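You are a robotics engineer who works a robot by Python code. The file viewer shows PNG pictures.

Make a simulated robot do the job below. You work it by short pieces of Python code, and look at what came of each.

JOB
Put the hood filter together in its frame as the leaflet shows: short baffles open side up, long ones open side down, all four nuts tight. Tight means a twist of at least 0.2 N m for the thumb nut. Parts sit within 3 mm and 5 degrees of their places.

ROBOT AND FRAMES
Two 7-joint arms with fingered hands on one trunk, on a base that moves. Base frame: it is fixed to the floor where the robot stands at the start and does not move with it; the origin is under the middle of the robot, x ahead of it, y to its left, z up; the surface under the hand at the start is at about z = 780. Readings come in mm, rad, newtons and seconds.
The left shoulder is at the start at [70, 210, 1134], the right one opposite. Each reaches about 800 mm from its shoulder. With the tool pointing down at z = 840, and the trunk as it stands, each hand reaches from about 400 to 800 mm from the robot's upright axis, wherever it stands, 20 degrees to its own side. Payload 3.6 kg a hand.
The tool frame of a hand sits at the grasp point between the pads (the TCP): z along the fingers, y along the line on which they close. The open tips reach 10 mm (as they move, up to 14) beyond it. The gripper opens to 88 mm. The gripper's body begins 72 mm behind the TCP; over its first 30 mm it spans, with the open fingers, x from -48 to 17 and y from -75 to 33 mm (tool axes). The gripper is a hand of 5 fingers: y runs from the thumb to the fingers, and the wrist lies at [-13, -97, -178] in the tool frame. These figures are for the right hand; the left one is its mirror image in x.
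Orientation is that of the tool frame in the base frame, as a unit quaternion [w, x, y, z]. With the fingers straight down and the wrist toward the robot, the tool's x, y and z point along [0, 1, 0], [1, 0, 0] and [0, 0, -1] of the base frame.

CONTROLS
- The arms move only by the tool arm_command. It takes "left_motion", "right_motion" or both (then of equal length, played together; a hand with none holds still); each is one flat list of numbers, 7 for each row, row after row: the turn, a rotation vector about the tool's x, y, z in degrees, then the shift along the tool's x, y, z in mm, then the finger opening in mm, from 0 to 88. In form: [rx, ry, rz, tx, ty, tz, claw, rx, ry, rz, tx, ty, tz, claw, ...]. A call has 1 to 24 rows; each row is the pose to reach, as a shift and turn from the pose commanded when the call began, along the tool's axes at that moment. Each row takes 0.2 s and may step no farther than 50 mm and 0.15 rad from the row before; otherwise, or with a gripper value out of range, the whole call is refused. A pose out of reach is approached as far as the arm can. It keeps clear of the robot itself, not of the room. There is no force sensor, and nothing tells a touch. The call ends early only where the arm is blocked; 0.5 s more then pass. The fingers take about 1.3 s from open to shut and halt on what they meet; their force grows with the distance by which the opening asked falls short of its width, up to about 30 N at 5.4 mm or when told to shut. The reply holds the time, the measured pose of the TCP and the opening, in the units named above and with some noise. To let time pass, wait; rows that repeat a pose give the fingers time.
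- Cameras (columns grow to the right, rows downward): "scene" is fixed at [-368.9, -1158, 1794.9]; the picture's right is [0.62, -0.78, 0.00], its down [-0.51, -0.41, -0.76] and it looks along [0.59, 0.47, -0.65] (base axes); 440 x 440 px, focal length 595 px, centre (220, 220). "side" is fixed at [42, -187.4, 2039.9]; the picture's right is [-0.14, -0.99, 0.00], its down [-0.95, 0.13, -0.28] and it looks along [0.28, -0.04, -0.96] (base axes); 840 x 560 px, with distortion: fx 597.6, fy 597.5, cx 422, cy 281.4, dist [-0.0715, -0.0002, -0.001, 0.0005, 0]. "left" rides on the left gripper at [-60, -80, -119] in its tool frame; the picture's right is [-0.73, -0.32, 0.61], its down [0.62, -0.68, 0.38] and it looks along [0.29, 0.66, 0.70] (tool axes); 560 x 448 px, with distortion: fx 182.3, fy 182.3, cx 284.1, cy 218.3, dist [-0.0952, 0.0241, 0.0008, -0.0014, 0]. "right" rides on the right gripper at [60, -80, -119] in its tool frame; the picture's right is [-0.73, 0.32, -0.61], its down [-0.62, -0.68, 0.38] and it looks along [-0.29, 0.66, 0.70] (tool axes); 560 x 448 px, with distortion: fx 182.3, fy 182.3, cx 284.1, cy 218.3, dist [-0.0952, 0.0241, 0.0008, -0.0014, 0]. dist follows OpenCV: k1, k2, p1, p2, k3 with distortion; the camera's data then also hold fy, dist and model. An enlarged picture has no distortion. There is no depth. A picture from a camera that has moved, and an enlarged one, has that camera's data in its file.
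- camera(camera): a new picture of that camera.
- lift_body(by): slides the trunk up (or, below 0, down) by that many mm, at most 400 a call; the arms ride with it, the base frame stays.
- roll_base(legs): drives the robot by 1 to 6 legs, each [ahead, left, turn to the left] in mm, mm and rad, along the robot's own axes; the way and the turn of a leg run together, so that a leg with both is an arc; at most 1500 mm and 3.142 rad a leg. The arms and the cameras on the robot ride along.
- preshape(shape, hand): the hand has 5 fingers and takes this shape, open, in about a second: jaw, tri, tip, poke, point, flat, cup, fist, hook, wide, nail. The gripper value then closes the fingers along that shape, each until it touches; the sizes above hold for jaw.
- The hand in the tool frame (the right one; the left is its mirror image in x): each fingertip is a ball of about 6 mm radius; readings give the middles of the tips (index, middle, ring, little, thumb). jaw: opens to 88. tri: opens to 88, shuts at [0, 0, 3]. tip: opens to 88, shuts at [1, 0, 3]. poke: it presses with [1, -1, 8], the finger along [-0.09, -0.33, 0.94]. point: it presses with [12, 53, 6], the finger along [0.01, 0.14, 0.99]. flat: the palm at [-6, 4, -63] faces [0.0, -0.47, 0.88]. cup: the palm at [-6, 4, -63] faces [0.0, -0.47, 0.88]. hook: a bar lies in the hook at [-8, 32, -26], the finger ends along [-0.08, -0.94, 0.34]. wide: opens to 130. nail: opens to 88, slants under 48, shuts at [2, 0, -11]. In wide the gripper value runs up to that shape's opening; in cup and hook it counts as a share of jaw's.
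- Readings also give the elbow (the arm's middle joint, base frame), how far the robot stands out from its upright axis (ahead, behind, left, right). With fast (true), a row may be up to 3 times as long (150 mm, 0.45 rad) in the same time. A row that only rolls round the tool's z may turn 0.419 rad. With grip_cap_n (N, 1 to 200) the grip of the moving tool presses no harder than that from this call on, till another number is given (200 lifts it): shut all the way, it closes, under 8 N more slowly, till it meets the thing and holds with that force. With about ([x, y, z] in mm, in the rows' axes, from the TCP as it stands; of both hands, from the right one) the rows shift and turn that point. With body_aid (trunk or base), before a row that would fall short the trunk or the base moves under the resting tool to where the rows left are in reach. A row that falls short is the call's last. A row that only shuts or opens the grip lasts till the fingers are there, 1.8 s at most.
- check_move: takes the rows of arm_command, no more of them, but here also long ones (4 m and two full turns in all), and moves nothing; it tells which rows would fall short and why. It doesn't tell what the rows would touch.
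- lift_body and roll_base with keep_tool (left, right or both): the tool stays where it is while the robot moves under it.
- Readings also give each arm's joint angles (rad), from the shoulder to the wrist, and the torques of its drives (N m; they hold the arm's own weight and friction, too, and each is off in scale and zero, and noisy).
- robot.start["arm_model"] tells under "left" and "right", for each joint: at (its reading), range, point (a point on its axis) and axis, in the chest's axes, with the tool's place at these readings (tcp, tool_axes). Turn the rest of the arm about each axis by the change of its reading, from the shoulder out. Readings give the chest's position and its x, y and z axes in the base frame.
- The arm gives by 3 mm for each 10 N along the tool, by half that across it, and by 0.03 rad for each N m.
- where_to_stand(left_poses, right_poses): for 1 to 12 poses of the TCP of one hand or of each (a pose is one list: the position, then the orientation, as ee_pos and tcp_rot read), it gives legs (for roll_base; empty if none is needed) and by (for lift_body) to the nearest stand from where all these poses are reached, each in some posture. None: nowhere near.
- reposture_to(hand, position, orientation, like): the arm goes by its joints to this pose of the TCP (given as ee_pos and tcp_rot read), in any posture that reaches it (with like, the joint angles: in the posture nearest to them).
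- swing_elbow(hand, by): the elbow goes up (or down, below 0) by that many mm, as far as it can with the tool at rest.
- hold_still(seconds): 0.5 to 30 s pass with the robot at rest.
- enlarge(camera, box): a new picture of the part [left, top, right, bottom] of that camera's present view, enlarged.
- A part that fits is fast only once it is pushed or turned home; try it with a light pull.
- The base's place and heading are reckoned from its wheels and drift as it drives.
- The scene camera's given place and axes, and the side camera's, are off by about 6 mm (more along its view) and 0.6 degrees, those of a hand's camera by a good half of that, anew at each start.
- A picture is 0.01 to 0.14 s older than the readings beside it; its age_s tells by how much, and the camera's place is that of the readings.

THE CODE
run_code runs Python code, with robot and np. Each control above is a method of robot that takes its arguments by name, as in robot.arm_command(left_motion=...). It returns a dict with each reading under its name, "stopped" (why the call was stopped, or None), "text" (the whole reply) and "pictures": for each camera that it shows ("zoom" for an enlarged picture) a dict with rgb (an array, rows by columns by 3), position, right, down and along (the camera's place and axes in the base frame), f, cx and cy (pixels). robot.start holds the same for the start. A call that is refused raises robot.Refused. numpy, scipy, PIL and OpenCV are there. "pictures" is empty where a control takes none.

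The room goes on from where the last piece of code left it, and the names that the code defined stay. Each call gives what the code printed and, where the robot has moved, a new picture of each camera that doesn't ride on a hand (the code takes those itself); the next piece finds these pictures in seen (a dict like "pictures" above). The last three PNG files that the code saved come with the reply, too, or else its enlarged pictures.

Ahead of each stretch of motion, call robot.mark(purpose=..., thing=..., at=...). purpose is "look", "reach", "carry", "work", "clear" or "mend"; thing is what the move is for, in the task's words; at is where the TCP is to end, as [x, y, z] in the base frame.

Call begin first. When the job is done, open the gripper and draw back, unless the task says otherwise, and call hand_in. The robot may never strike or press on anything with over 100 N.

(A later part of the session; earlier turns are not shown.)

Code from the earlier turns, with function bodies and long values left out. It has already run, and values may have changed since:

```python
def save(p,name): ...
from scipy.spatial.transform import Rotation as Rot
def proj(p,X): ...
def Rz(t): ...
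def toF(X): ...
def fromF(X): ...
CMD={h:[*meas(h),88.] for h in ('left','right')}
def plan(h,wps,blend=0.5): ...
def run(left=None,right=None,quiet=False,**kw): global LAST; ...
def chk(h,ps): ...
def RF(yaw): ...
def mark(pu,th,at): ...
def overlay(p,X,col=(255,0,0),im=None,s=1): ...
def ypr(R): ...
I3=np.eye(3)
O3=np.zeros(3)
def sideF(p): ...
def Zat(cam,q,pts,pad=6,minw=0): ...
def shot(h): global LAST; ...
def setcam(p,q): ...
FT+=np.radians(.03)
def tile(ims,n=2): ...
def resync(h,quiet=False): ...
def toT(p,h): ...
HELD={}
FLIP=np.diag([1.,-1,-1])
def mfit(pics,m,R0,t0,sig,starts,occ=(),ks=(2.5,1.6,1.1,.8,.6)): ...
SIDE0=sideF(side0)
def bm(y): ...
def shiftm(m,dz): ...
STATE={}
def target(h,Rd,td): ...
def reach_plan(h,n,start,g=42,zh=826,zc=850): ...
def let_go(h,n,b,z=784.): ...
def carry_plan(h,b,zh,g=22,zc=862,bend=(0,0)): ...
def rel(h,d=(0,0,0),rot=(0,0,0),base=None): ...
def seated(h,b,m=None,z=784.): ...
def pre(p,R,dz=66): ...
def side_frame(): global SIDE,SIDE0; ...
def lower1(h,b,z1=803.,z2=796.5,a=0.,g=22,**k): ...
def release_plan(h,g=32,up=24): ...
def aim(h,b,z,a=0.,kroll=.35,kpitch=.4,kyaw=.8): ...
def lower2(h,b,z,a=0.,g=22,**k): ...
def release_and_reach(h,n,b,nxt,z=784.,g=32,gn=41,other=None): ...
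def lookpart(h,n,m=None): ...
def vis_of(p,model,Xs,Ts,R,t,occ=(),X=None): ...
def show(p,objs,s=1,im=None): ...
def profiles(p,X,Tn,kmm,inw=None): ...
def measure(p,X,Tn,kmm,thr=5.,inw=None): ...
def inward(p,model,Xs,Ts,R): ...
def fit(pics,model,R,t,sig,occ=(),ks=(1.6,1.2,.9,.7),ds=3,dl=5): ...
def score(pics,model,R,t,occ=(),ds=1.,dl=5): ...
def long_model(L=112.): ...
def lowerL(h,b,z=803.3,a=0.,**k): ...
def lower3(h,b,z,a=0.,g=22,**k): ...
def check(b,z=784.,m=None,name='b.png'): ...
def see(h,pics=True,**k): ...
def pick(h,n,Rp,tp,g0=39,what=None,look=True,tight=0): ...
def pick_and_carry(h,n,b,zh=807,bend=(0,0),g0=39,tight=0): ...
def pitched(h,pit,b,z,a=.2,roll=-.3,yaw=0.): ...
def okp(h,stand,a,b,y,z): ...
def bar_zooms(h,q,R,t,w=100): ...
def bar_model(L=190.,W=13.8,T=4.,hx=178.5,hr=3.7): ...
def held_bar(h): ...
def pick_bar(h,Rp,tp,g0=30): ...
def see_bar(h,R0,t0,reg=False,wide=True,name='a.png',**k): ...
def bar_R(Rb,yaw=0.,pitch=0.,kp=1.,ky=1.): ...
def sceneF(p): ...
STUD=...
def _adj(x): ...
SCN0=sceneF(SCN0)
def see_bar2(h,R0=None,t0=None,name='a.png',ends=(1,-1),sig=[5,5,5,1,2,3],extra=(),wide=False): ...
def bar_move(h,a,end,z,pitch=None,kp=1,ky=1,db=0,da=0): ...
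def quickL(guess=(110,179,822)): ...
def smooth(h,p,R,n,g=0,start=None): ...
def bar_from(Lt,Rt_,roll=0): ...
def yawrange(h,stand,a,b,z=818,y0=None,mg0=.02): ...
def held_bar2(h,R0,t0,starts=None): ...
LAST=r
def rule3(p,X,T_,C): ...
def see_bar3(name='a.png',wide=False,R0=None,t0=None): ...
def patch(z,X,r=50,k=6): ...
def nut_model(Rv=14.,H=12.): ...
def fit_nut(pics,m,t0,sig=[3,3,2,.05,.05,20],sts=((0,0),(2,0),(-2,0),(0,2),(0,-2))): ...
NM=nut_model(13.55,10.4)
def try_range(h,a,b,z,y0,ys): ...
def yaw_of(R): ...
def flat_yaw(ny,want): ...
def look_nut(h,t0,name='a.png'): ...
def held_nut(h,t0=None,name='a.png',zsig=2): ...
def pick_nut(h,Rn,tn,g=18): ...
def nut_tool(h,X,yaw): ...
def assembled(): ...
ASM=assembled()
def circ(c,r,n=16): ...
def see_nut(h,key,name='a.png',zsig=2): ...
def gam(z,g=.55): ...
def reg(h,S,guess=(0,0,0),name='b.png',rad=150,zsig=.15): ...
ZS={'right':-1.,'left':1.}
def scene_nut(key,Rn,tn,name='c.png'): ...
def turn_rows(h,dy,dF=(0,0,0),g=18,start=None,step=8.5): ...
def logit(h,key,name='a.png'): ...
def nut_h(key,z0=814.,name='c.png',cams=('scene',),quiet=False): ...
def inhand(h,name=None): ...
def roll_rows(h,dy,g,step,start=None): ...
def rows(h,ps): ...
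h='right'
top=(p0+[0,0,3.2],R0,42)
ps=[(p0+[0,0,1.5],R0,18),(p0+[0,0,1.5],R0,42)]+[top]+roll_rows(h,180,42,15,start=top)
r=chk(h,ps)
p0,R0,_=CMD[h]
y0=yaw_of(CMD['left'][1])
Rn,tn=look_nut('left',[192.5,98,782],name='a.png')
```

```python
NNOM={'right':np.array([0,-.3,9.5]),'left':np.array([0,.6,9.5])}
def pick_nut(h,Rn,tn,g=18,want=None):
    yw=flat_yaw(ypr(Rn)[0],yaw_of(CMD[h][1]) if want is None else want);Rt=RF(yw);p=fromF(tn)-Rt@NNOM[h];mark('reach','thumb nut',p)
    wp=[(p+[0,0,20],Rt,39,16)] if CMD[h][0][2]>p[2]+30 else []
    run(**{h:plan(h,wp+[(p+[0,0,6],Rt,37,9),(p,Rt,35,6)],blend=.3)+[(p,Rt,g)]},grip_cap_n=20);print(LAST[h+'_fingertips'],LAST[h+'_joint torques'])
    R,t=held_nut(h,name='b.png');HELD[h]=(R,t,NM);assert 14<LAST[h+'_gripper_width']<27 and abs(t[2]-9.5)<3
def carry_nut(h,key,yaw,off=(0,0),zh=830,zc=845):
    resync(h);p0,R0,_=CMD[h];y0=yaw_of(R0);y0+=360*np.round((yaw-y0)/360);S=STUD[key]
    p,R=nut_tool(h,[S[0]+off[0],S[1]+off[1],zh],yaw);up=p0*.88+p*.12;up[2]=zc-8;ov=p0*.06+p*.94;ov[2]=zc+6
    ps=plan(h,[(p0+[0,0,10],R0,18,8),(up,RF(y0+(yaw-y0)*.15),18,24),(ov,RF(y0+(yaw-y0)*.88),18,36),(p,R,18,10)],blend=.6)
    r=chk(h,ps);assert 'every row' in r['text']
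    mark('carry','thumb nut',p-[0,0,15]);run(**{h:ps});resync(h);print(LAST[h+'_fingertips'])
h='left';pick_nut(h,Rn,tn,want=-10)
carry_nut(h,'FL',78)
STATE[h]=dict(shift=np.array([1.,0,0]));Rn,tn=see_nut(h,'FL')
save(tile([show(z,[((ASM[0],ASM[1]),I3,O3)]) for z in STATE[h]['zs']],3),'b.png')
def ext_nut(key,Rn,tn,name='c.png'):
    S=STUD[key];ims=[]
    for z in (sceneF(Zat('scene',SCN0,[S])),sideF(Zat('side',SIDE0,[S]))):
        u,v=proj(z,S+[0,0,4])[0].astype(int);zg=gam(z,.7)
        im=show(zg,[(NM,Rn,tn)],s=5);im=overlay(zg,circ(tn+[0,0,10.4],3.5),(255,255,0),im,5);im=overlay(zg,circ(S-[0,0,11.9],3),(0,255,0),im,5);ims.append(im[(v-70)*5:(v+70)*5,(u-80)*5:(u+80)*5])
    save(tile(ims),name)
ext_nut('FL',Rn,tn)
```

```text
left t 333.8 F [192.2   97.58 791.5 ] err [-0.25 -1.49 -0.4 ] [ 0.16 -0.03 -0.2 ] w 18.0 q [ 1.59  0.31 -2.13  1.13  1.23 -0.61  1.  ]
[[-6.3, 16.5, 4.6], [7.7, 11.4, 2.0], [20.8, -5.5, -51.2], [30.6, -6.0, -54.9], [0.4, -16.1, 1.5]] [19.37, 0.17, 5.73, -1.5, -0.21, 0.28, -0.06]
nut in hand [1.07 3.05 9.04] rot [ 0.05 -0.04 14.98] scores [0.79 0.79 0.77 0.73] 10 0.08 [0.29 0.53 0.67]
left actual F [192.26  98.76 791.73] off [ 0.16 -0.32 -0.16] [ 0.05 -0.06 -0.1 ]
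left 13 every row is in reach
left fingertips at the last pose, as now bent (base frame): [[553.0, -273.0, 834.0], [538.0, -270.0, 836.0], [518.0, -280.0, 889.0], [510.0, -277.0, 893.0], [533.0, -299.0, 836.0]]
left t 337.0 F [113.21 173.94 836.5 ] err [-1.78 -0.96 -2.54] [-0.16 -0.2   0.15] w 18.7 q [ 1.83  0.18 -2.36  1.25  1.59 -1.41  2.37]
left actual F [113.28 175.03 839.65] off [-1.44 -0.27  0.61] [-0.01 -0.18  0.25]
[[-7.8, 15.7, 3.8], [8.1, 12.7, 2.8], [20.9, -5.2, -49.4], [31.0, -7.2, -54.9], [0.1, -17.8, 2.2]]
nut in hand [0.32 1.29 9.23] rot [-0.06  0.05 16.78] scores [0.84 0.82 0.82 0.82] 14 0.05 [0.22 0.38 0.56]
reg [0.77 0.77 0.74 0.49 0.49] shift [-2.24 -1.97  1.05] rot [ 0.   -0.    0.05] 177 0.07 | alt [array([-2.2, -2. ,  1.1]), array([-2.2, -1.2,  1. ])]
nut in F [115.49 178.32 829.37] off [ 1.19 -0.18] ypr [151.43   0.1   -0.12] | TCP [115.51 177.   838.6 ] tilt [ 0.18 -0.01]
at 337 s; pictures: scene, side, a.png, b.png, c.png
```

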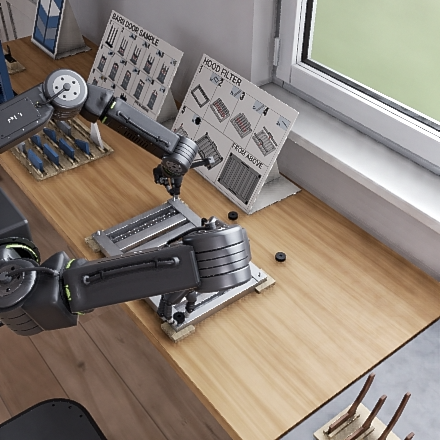

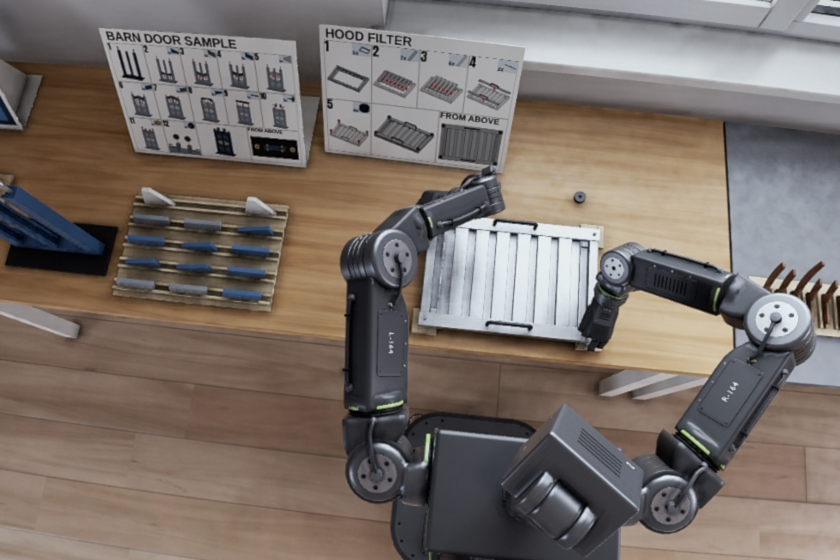

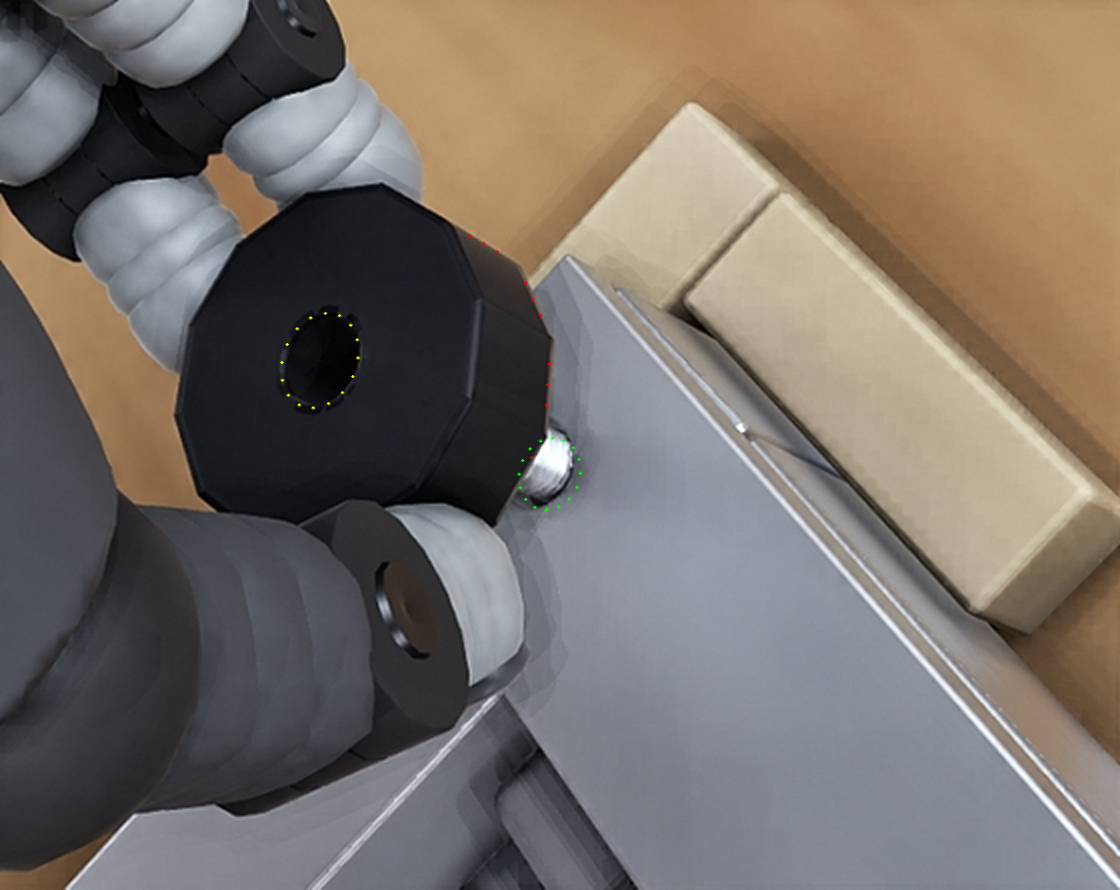

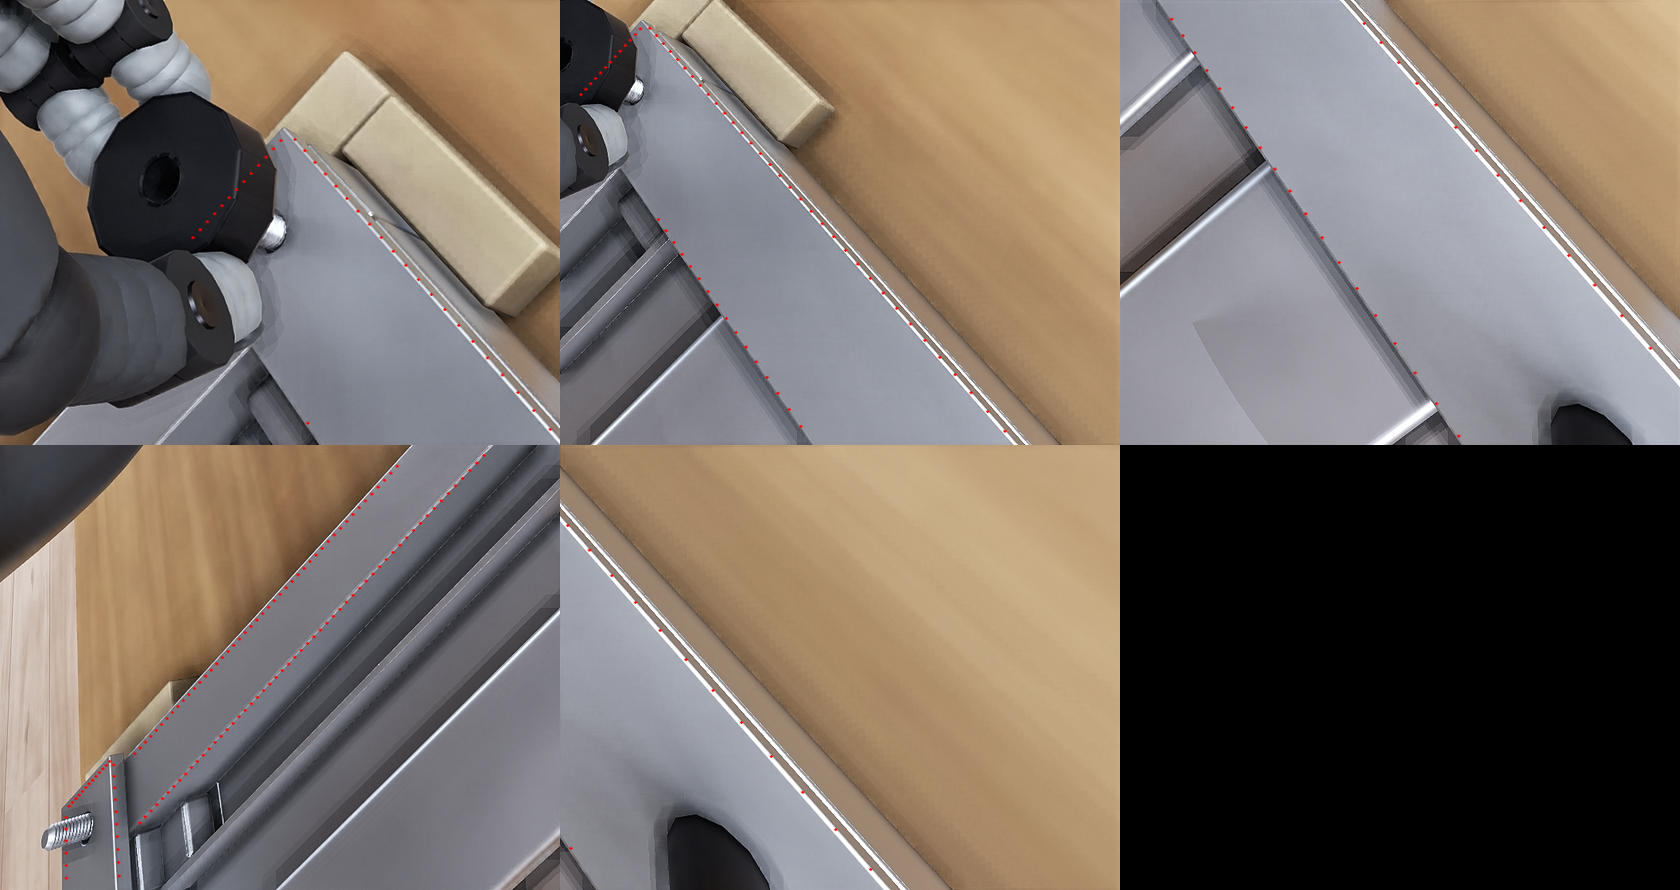

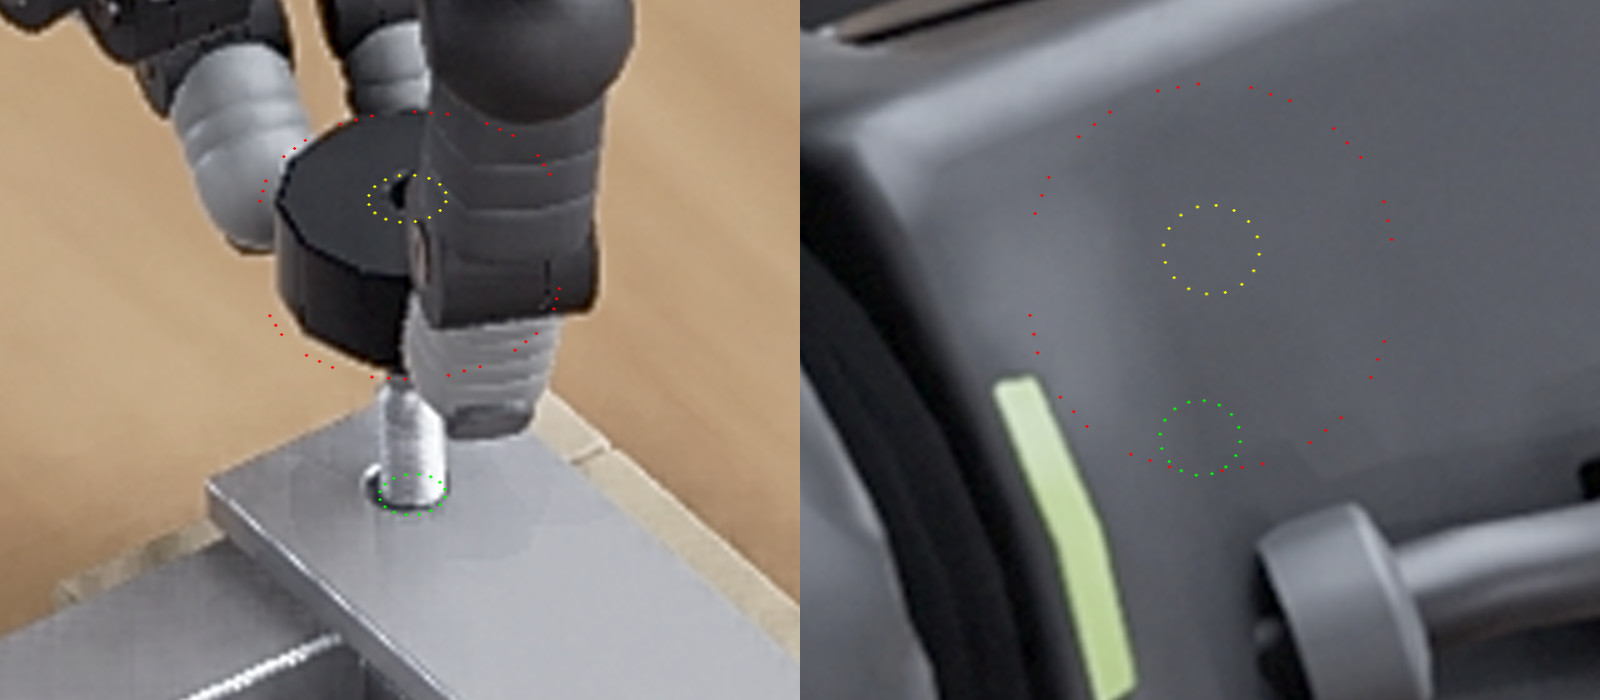

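```python
def cross_nut(h,key,Rn,tn,cams=('scene',),name='c.png'):
    """slide the hand camera's estimate along its line of sight (and a little across) until the fixed camera agrees"""
    S=STUD[key];c=STATE[h]['q']['position'];ray_=c-(S-[0,0,12]);ray_/=ray_[2]
    zs=[(sceneF(Zat('scene',SCN0,[S])) if k=='scene' else sideF(Zat('side',SIDE0,[S]))) for k in cams];out=[]
    for d in (-3,-1.5,0,1.5,3):
        o=mfit(zs,NM,Rn,tn+ray_*d,[2,2,2,.02,.02,3],[(0,0,0,0,0,0)],ks=(1.5,1.,.7,.5));out+=o
    out.sort(key=lambda k:-k[0]);sc,R,t,inf=out[0]
    v=t-zs[0]['position'];v/=np.linalg.norm(v)
    A=np.stack([v,-ray_],1);s,*_=np.linalg.lstsq(A,tn-t,rcond=None);X1,X2=t+s[0]*v,tn+s[1]*ray_
    print('fixed cam score %.2f n %d'%(sc,inf['n']),'closest points',X1,X2,'| off',(X1+X2)[:2]/2-S[:2])
    if name: ext_nut(key,R,X1,name)
    return X1,X2
X1,X2=cross_nut('left','FL',Rn,tn)
```

```text
fixed cam score 0.45 n 27 closest points [116.32 176.58 830.83] [116.04 177.15 831.27] | off [ 1.88 -1.64]
at 337 s; pictures: c.png
```

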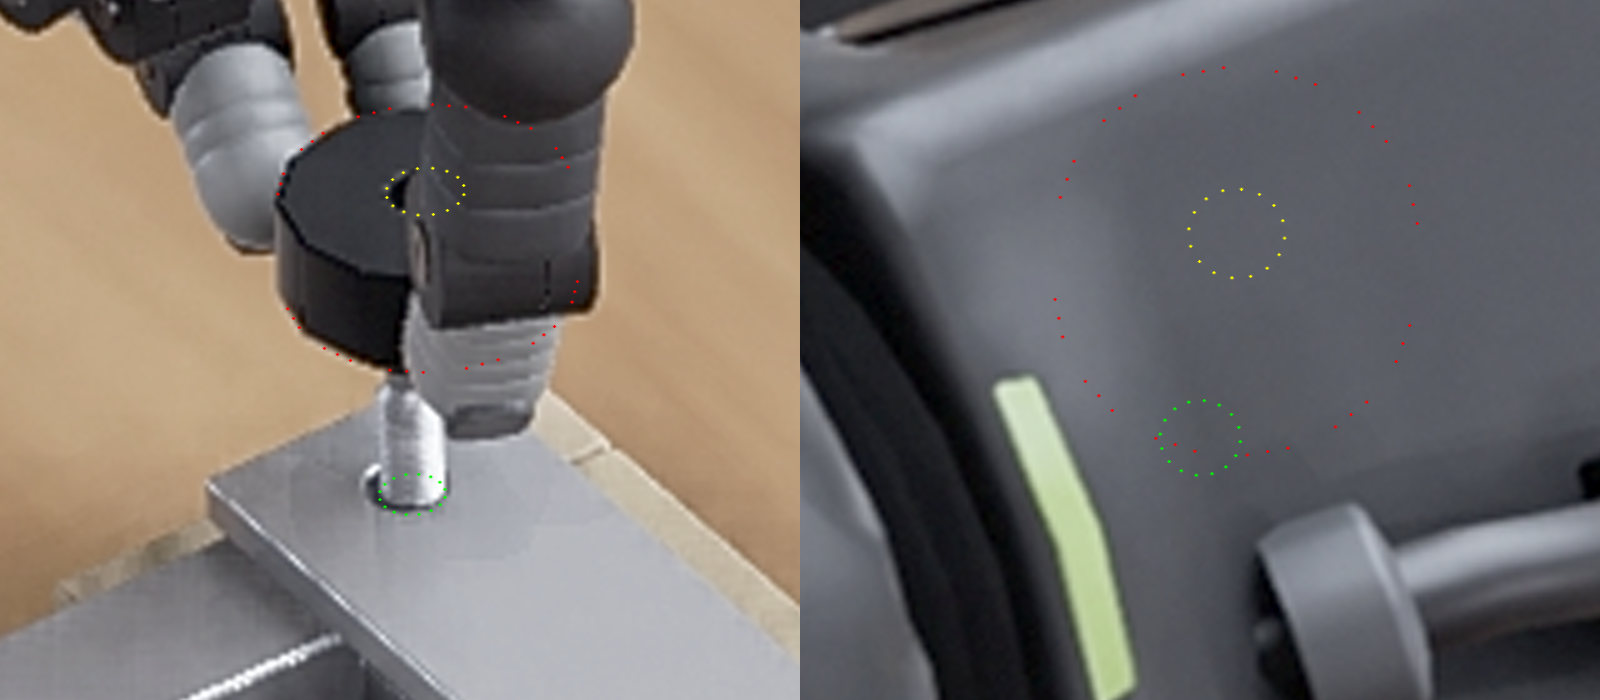

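```python
def nut_to(h,key,X,z,n=2):
    S=STUD[key];p,R=rel(h,(S[0]-X[0],S[1]-X[1],z-X[2]));p0=CMD[h][0]
    return [(p0+(p-p0)*[min(1,k*1.4),min(1,k*1.4),k],R,18) for k in np.arange(1,n+1)/n]
h='left';run(left=nut_to(h,'FL',(X1+X2)/2,824.5));ZS['left']=-.3
Rn,tn=see_nut(h,'FL');X1,X2=cross_nut(h,'FL',Rn,tn);print(LAST['left_joint torques'])
```

```text
left t 338.1 F [111.51 174.56 832.7 ] err [-0.39 -2.08 -0.4 ] [ 0.   -0.05 -0.11] w 16.9 q [ 1.81  0.19 -2.37  1.26  1.58 -1.4   2.38]
nut in hand [0.19 0.89 9.66] rot [-0.03  0.07 13.93] scores [0.82 0.82 0.82 0.82] 11 0.03 [0.28 0.41 0.62]
reg [0.71 0.71 0.71 0.64 0.64] shift [-3.02 -1.36 -0.25] rot [ 0.   -0.    0.25] 158 0.14 | alt [array([-3. , -1.3, -0.3]), array([-3. , -1.3, -0.3])]
nut in F [114.16 178.06 823.29] off [-0.14 -0.44] ypr [153.91  -0.    -0.01] | TCP [114.15 177.16 832.95] tilt [ 0.06 -0.04]
fixed cam score 0.46 n 28 closest points [114.23 177.9  823.29] [114.18 178.01 823.38] | off [-0.09 -0.55]
[18.61, 0.58, 4.63, -2.56, -0.43, -0.5, -0.04]
at 338 s; pictures: scene, side, a.png, c.png
```

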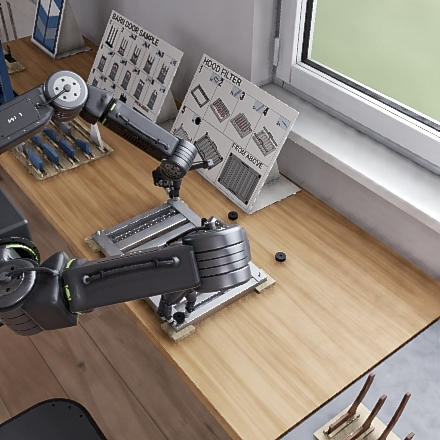

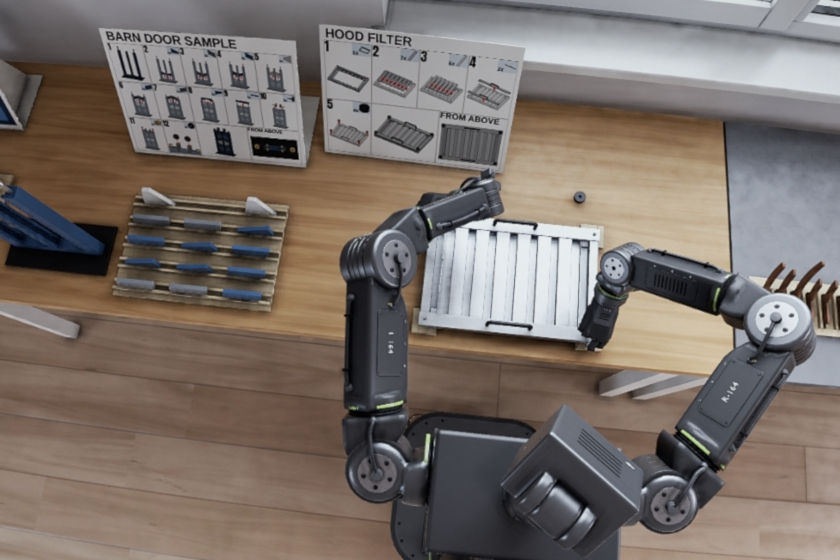

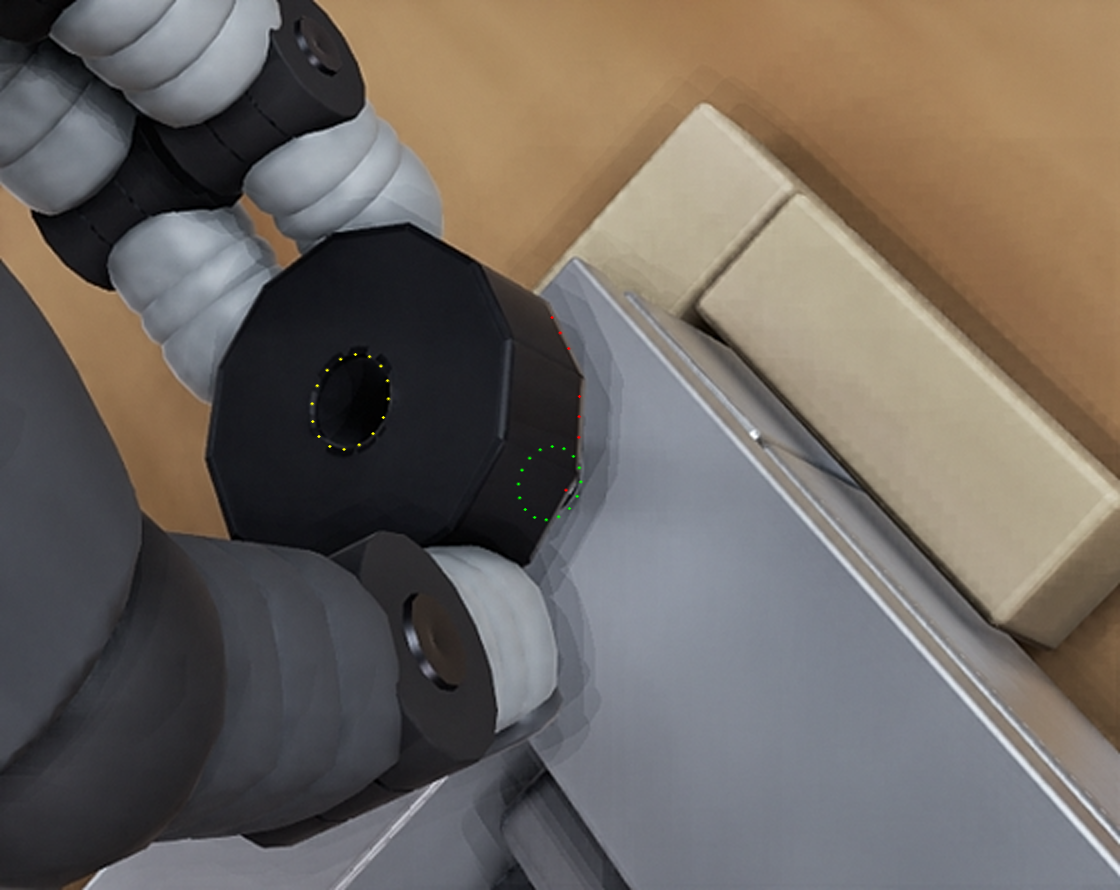

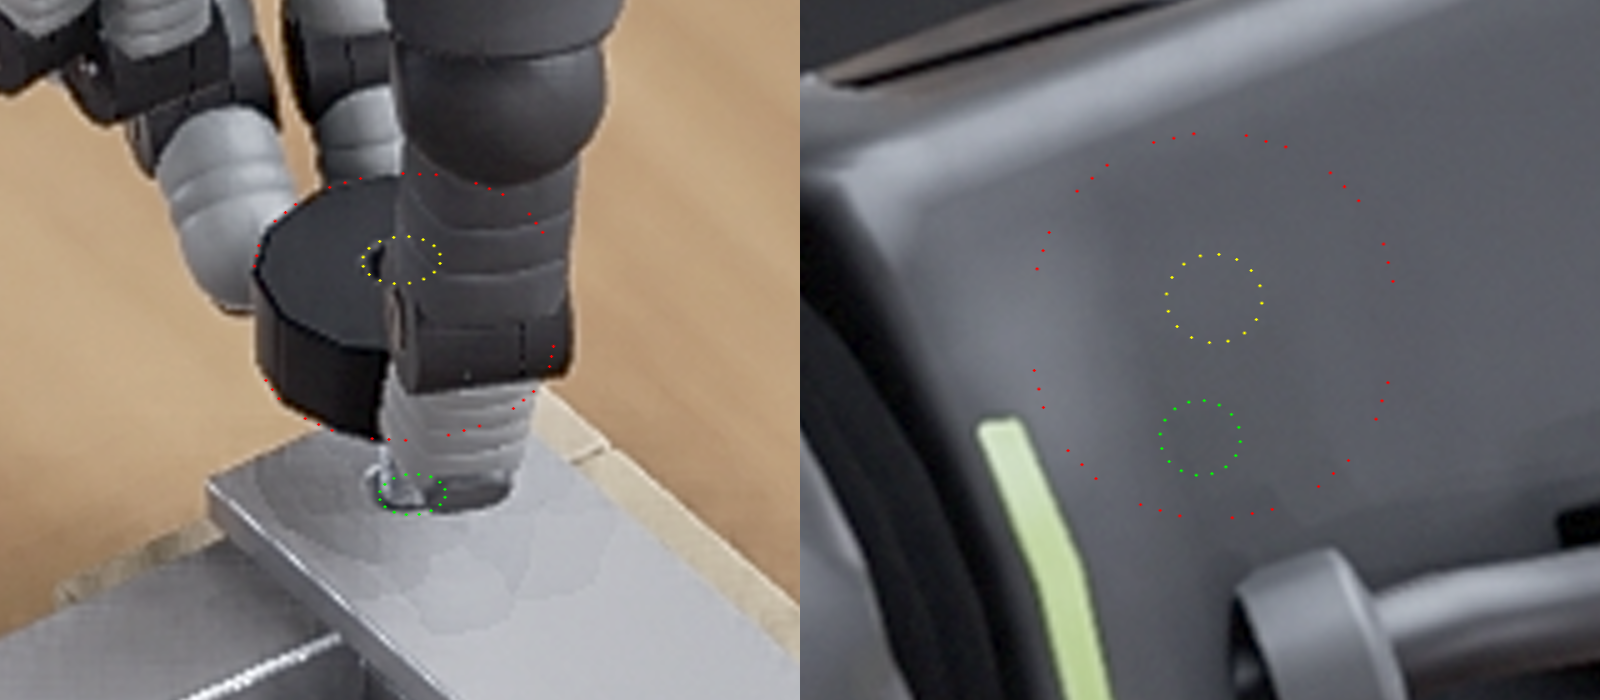

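```python
def slide_on(h,key,X):
    z0=HELD[h][1][2];run(**{h:nut_to(h,key,X,X[2]-4.2,3)});R,t=inhand(h)
    Rn_,tn_=nut_h(key,X[2]-4.2,name='b.png')
    assert t[2]>z0-1.3,'did not enter'
    p,R=rel(h,(0,0,813.7-(X[2]-4.2)));p0=CMD[h][0];run(**{h:[(p0+(p-p0)*k,R,18) for k in (.4,.75,1)]});inhand(h,'a.png');nut_h(key,815.3)
slide_on('left','FL',(X1+X2)/2)
```

```text
left t 339.3 F [110.69 176.21 827.4 ] err [-1.01 -0.8  -1.5 ] [ 0.   -0.05 -0.11] w 15.8 q [ 1.8   0.19 -2.37  1.26  1.57 -1.4   2.38]
nut in hand [0.42 1.35 9.73] rot [ 0.03 -0.02 14.83] scores [0.82 0.82 0.82 0.82] 10 0.05 [0.27 0.4  0.58]
[18.17, 0.63, 4.41, -2.51, -0.4, -0.53, -0.05] [-7.5, 14.6, 4.0] [8.1, 12.9, 2.5] [-0.1, -17.9, 2.7]
FL height [114.3  178.5  819.63] yaw 20.7 [0.53 0.53 0.53 0.5 ] [819.63 819.64 819.59 819.65] 31 0.18
left t 340.6 F [110.74 176.43 823.  ] err [-0.91 -0.6  -0.47] [ 0.   -0.05 -0.11] w 17.7 q [ 1.79  0.18 -2.37  1.25  1.57 -1.39  2.38]
nut in hand [ 0.55  2.   10.12] rot [-0.01  0.03 15.81] scores [0.81 0.81 0.81 0.81] 10 0.04 [0.26 0.42 0.6 ]
[16.92, -0.46, 4.52, -2.38, -0.15, -0.23, -0.05] [-7.5, 14.6, 4.0] [7.9, 14.3, 3.0] [0.5, -19.6, 1.9]
FL height [114.3 178.5 815.5] yaw 19.5 [0.54 0.53 0.53 0.48] [815.5  815.42 815.44 815.55] 29 0.13
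at 341 s; pictures: scene, side, b.png, a.png, c.png
```

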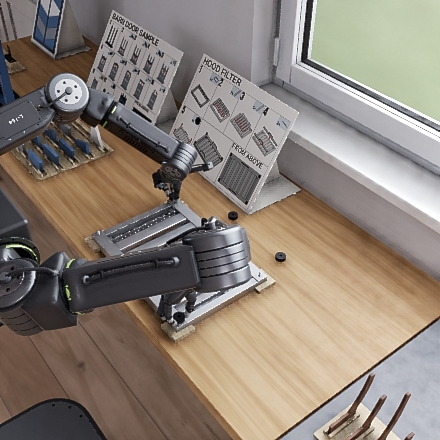

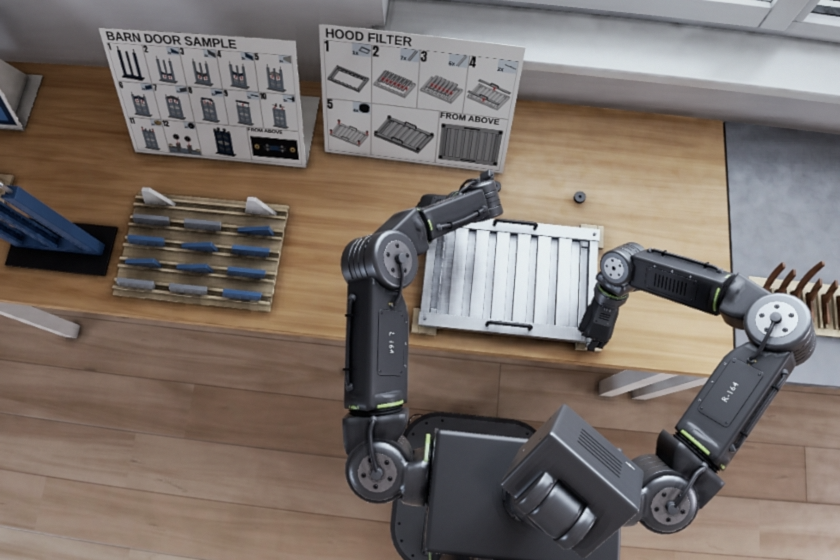

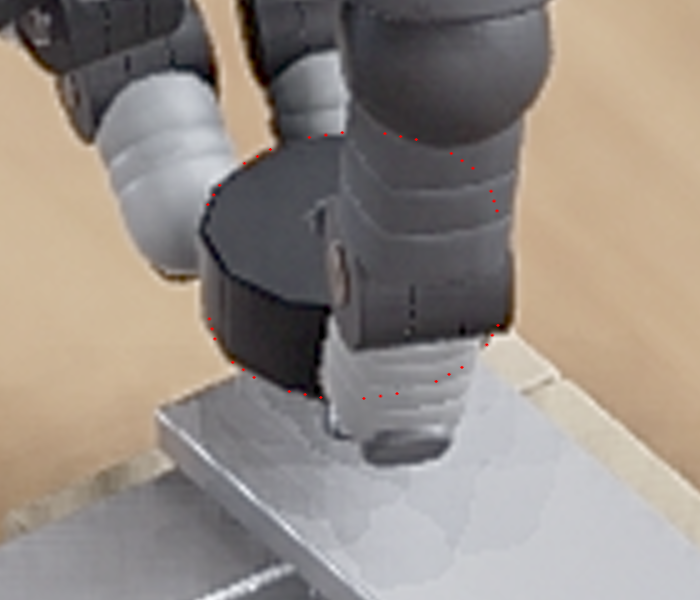

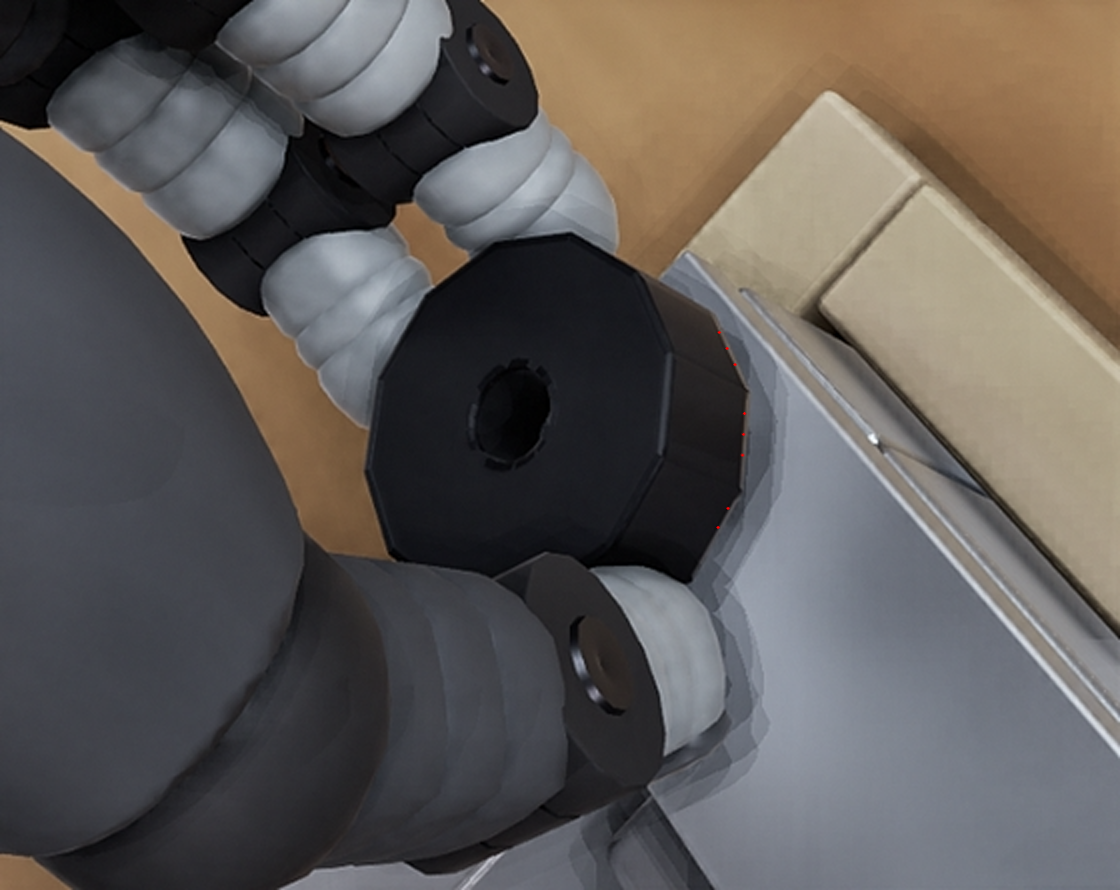

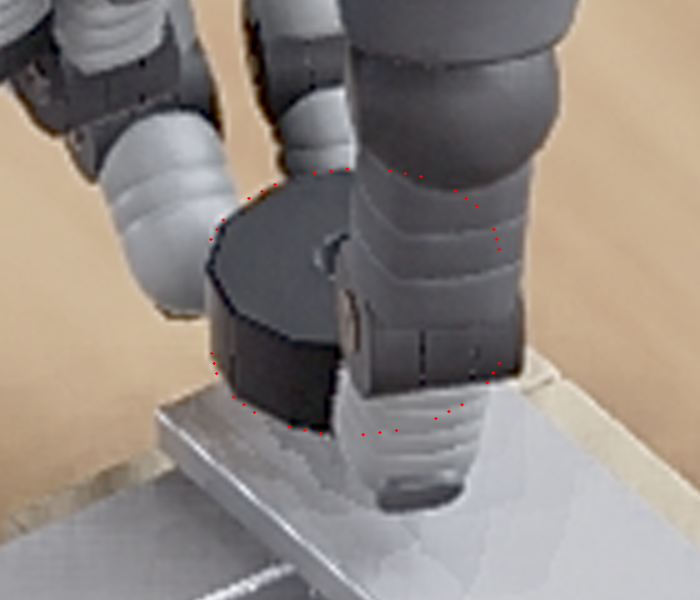

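```python
NC={'right':np.array([0,.4,0.]),'left':np.array([0,.3,0.])}
KEY={'right':'NR','left':'FL'};TURNED={'NR':240.,'FL':0.,'FR':0.,'NL':0.}
def both(M,**kw):
    n=max(len(v) for v in M.values());assert n<=24
    M={h:v+[v[-1]]*(n-len(v)) for h,v in M.items()}
    r=robot.check_move(**{h+'_motion':rows(h,v) for h,v in M.items()});assert 'every row' in r['text'],r['text'][:700]
    return run(**M,quiet=True,**kw)
def status(hs,pics=True,tag=''):
    ims=[];out={}
    for h in hs:
        q=toT(shot(h),h);t0=HELD[h][1];z=setcam(Zat(h,q,[[0,0,4]]),q)
        o=mfit([z],NM,FLIP,np.array([0,NNOM[h][1],t0[2]]),[2,2,1.5,.1,.1,20],[(a,b,0,0,0,y) for a,b in ((0,0),(1.5,0),(-1.5,0),(0,1.5),(0,-1.5)) for y in (0,10,20)],ks=(2.5,1.5,1.,.7,.5));sc,R,t,inf=o[0]
        HELD[h]=(R,t,NM);yw=np.degrees(Rot.from_matrix(R@FLIP.T).as_rotvec())[2]%30;out[h]=(t,yw,sc);ims.append(show(z,[(NM,R,t)]))
        print(tag,h,KEY[h],'turned %4.0f'%TURNED[KEY[h]],'yaw %4.0f'%yaw_of(CMD[h][1]),'nut',t.round(1),'%4.1f sc %.2f'%(yw,sc),'w',LAST[h+'_gripper_width'],'tq',LAST[h+'_joint torques'],'t',LAST['t'])
    return out,ims
mark('work','thumb nut',CMD['left'][0]-[0,0,5])
pl=(*rel('left',(0,0,-1)),18)
both({'right':[tuple(CMD['right'])]+roll_rows('right',-120,18,120/18),'left':[pl]+roll_rows('left',-180,18,10,start=pl)});TURNED['NR']+=120;TURNED['FL']+=180
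o,ims=status(('left','right'),tag='end  ')
def wind(hs,dy=180,adj=None,g=42):
    M={}
    for h in hs:
        p0,R0,_=CMD[h];M[h]=[(p0,R0,g)]
        if adj and any(np.linalg.norm(v)>0 for v in adj.values()): M[h].append((p0+Rz(FT)@np.array(adj.get(h,(0,0,0)),float),R0,g))
        M[h]+=roll_rows(h,dy[h] if isinstance(dy,dict) else dy,g,15,start=M[h][-1])
    both(M)
wind(('left','right'),adj={'left':(0,0,1.5)})
o,ims2=status(('left','right'),tag='open ');save(tile(ims+ims2),'a.png');nut_h('FL',815,name='b.png');nut_h('NR',814.3)
```

```text
end   left FL turned  180 yaw -102 nut [1.5 2.1 9.7] 20.1 sc 0.66 w 17.6 tq [17.76, 2.12, 3.99, -0.89, -0.28, -1.09, 0.01] t 345.0
end   right NR turned  360 yaw   50 nut [0.1 0.3 8.7] 12.0 sc 0.84 w 18.7 tq [7.2, -0.12, 3.4, -0.51, -0.13, 0.38, -0.07] t 345.0
open  left FL turned  180 yaw   78 nut [1.  1.5 9.3] 22.7 sc 0.80 w 42.0 tq [18.84, -0.13, 4.31, -2.69, -0.4, -0.59, -0.06] t 349.5
open  right NR turned  360 yaw -130 nut [0.8 1.  9. ] 13.1 sc 0.83 w 41.6 tq [11.98, -1.27, 2.29, -1.87, 0.22, -0.38, -0.01] t 349.5
FL height [114.3  178.5  816.87] yaw 16.7 [0.19 0.17 0.15 0.14] [816.87 817.2  817.   815.51] 12 0.13
NR height [-114.3  -178.5   814.59] yaw 27.7 [0.27 0.24 0.24 0.24] [814.59 814.31 814.52 814.65] 14 0.08
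at 349 s; pictures: scene, side, a.png, b.png, c.png
```

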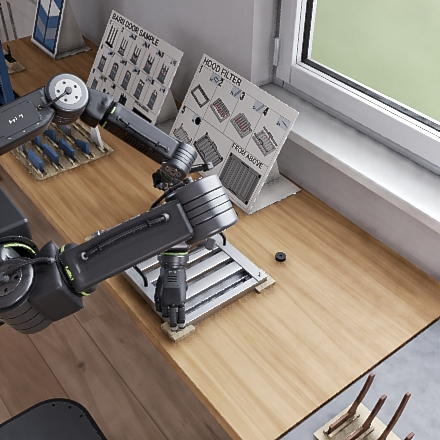

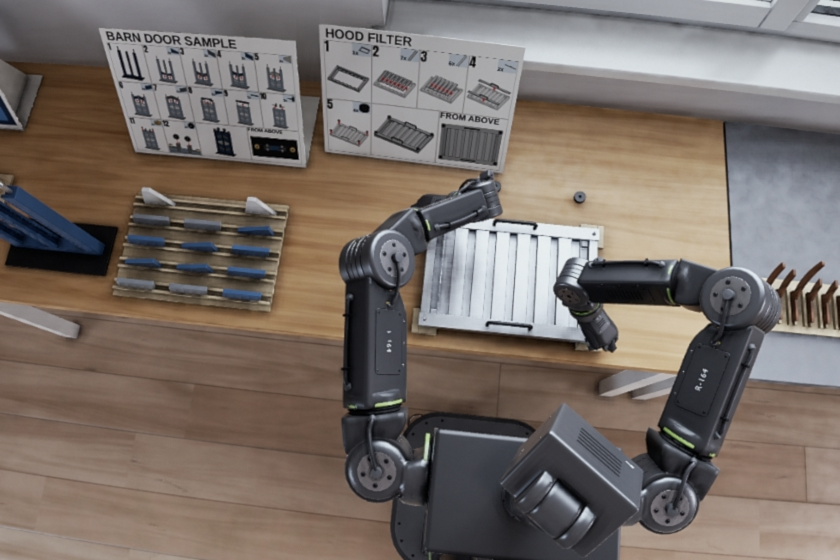

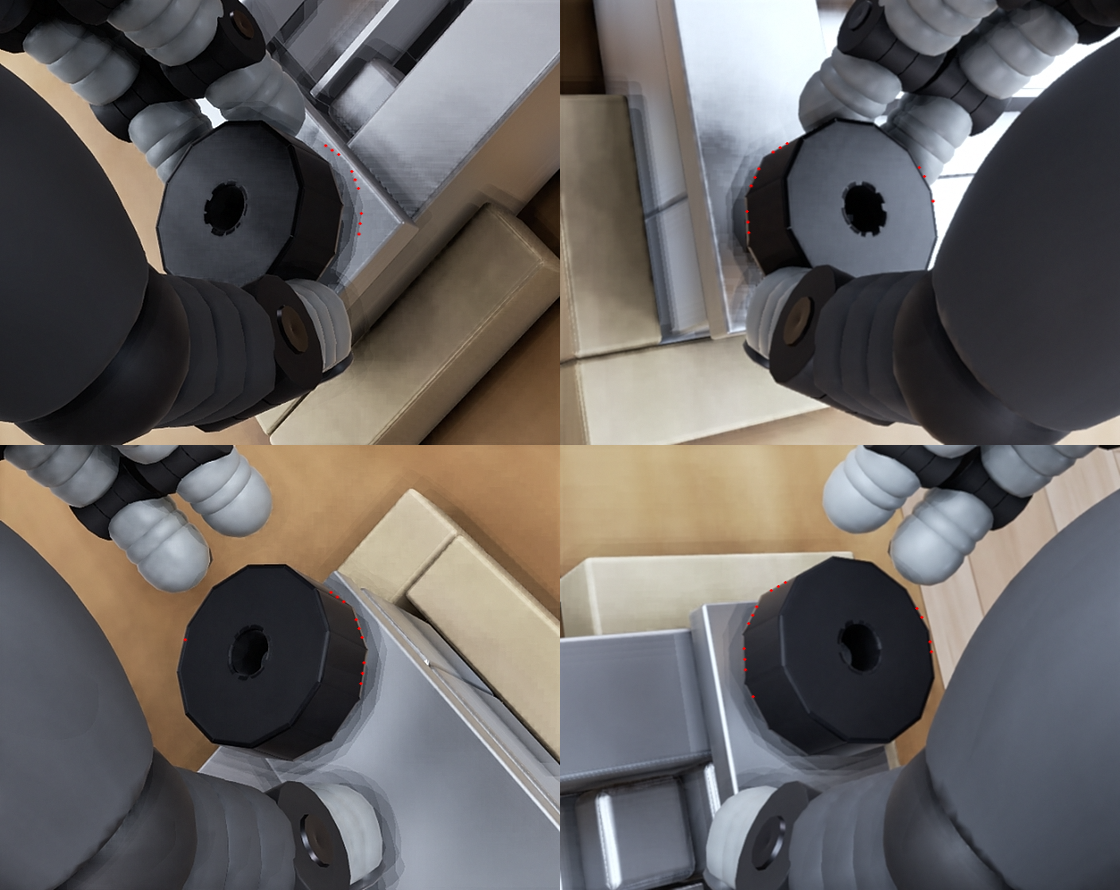

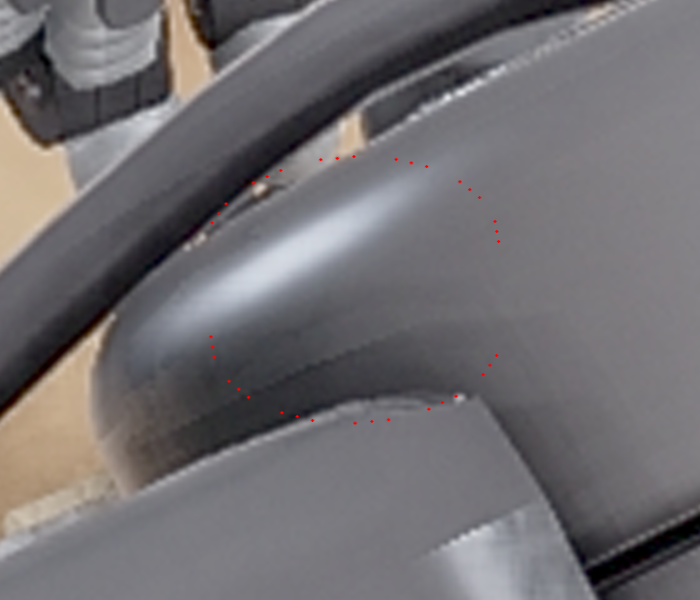

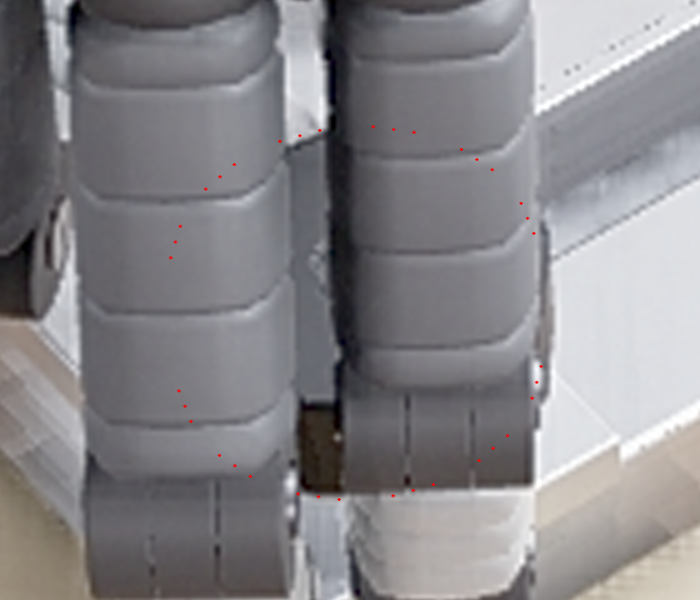

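```python
NC={'right':np.zeros(3),'left':np.zeros(3)}
def stroke(hs,dy=180,g=18,**kw):
    M={};D={h:(dy[h] if isinstance(dy,dict) else dy) for h in hs};n=int(np.ceil(max(D.values())/8.58))
    for h in hs:
        p0,R0,_=CMD[h];M[h]=[(p0,R0,g)]+turn_rows(h,-D[h],(0,0,-D[h]/360),g=g,step=D[h]/n+1e-6);TURNED[KEY[h]]+=D[h]
    both(M,**kw)
hs=('left','right');allim=[]
for i in range(3):
    stroke(hs);o,ims=status(hs,tag='end  ')
    if i==2: nut_h('FL',813.5,name='b.png',cams=('scene','side'))
    wind(hs);o,ims2=status(hs,tag='open ');allim+=ims2
save(tile(allim,2)[:, :],'a.png');nut_h('NR',813,cams=('scene',))
```

```text
end   left FL turned  360 yaw -102 nut [1.3 3.4 9. ] 20.0 sc 0.84 w 19.0 tq [16.79, 0.75, 3.72, 0.53, 0.41, -1.95, 0.08] t 355.3
end   right NR turned  540 yaw   50 nut [0.8 0.5 9.4] 10.3 sc 0.80 w 19.7 tq [6.84, -0.72, 3.76, -0.03, -0.25, 0.56, 0.0] t 355.3
open  left FL turned  360 yaw   78 nut [1.7 0.7 8.9] 21.1 sc 0.79 w 41.5 tq [18.12, -0.35, 4.98, -2.54, -0.37, -0.55, -0.01] t 359.7
open  right NR turned  540 yaw -130 nut [0.9 0.9 9.1] 14.4 sc 0.83 w 41.8 tq [11.35, -0.92, 2.35, -1.98, 0.19, -0.35, 0.0] t 359.7
end   left FL turned  540 yaw -102 nut [1.8 2.3 8.4] 16.4 sc 0.83 w 19.4 tq [17.14, 2.08, 3.6, -0.38, -0.23, -1.46, 0.09] t 365.7
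end   right NR turned  720 yaw   50 nut [1.7 0.3 9. ]  2.4 sc 0.82 w 19.5 tq [6.07, -1.13, 3.38, 1.4, 0.09, 0.68, 0.0] t 365.7
open  left FL turned  540 yaw   78 nut [1.2 1.  8.4] 14.8 sc 0.82 w 42.3 tq [18.67, -0.32, 4.3, -2.58, -0.37, -0.56, -0.07] t 370.0
open  right NR turned  720 yaw -130 nut [1.  0.1 8.8]  3.8 sc 0.83 w 41.9 tq [12.03, -1.32, 2.02, -1.67, 0.15, -0.26, -0.04] t 370.0
end   left FL turned  720 yaw -102 nut [1.3 2.3 8.1] 22.3 sc 0.86 w 19.7 tq [17.77, 0.35, 4.51, 0.86, 0.83, -1.77, 0.15] t 375.8
end   right NR turned  900 yaw   50 nut [2.3 0.  8.8]  0.9 sc 0.82 w 19.7 tq [6.63, -1.11, 3.42, 0.8, -0.04, 0.67, 0.0] t 375.8
FL height [114.3 178.5 813.2] yaw 12.7 [0.32 0.32 0.32 0.31] [813.2  813.34 813.44 812.81] 34 0.22
open  left FL turned  720 yaw   78 nut [0.8 0.9 7.8] 15.2 sc 0.82 w 42.7 tq [18.96, -0.35, 4.81, -2.62, -0.36, -0.55, -0.05] t 380.1
open  right NR turned  900 yaw -130 nut [1.1 1.2 8.6]  1.0 sc 0.82 w 41.6 tq [11.83, -1.23, 2.01, -1.68, 0.18, -0.38, -0.06] t 380.1
NR height [-114.3  -178.5   813.46] yaw 29.4 [0.29 0.29 0.28 0.24] [813.46 813.3  813.34 813.04] 19 0.25
at 380 s; pictures: scene, side, b.png, a.png, c.png
```

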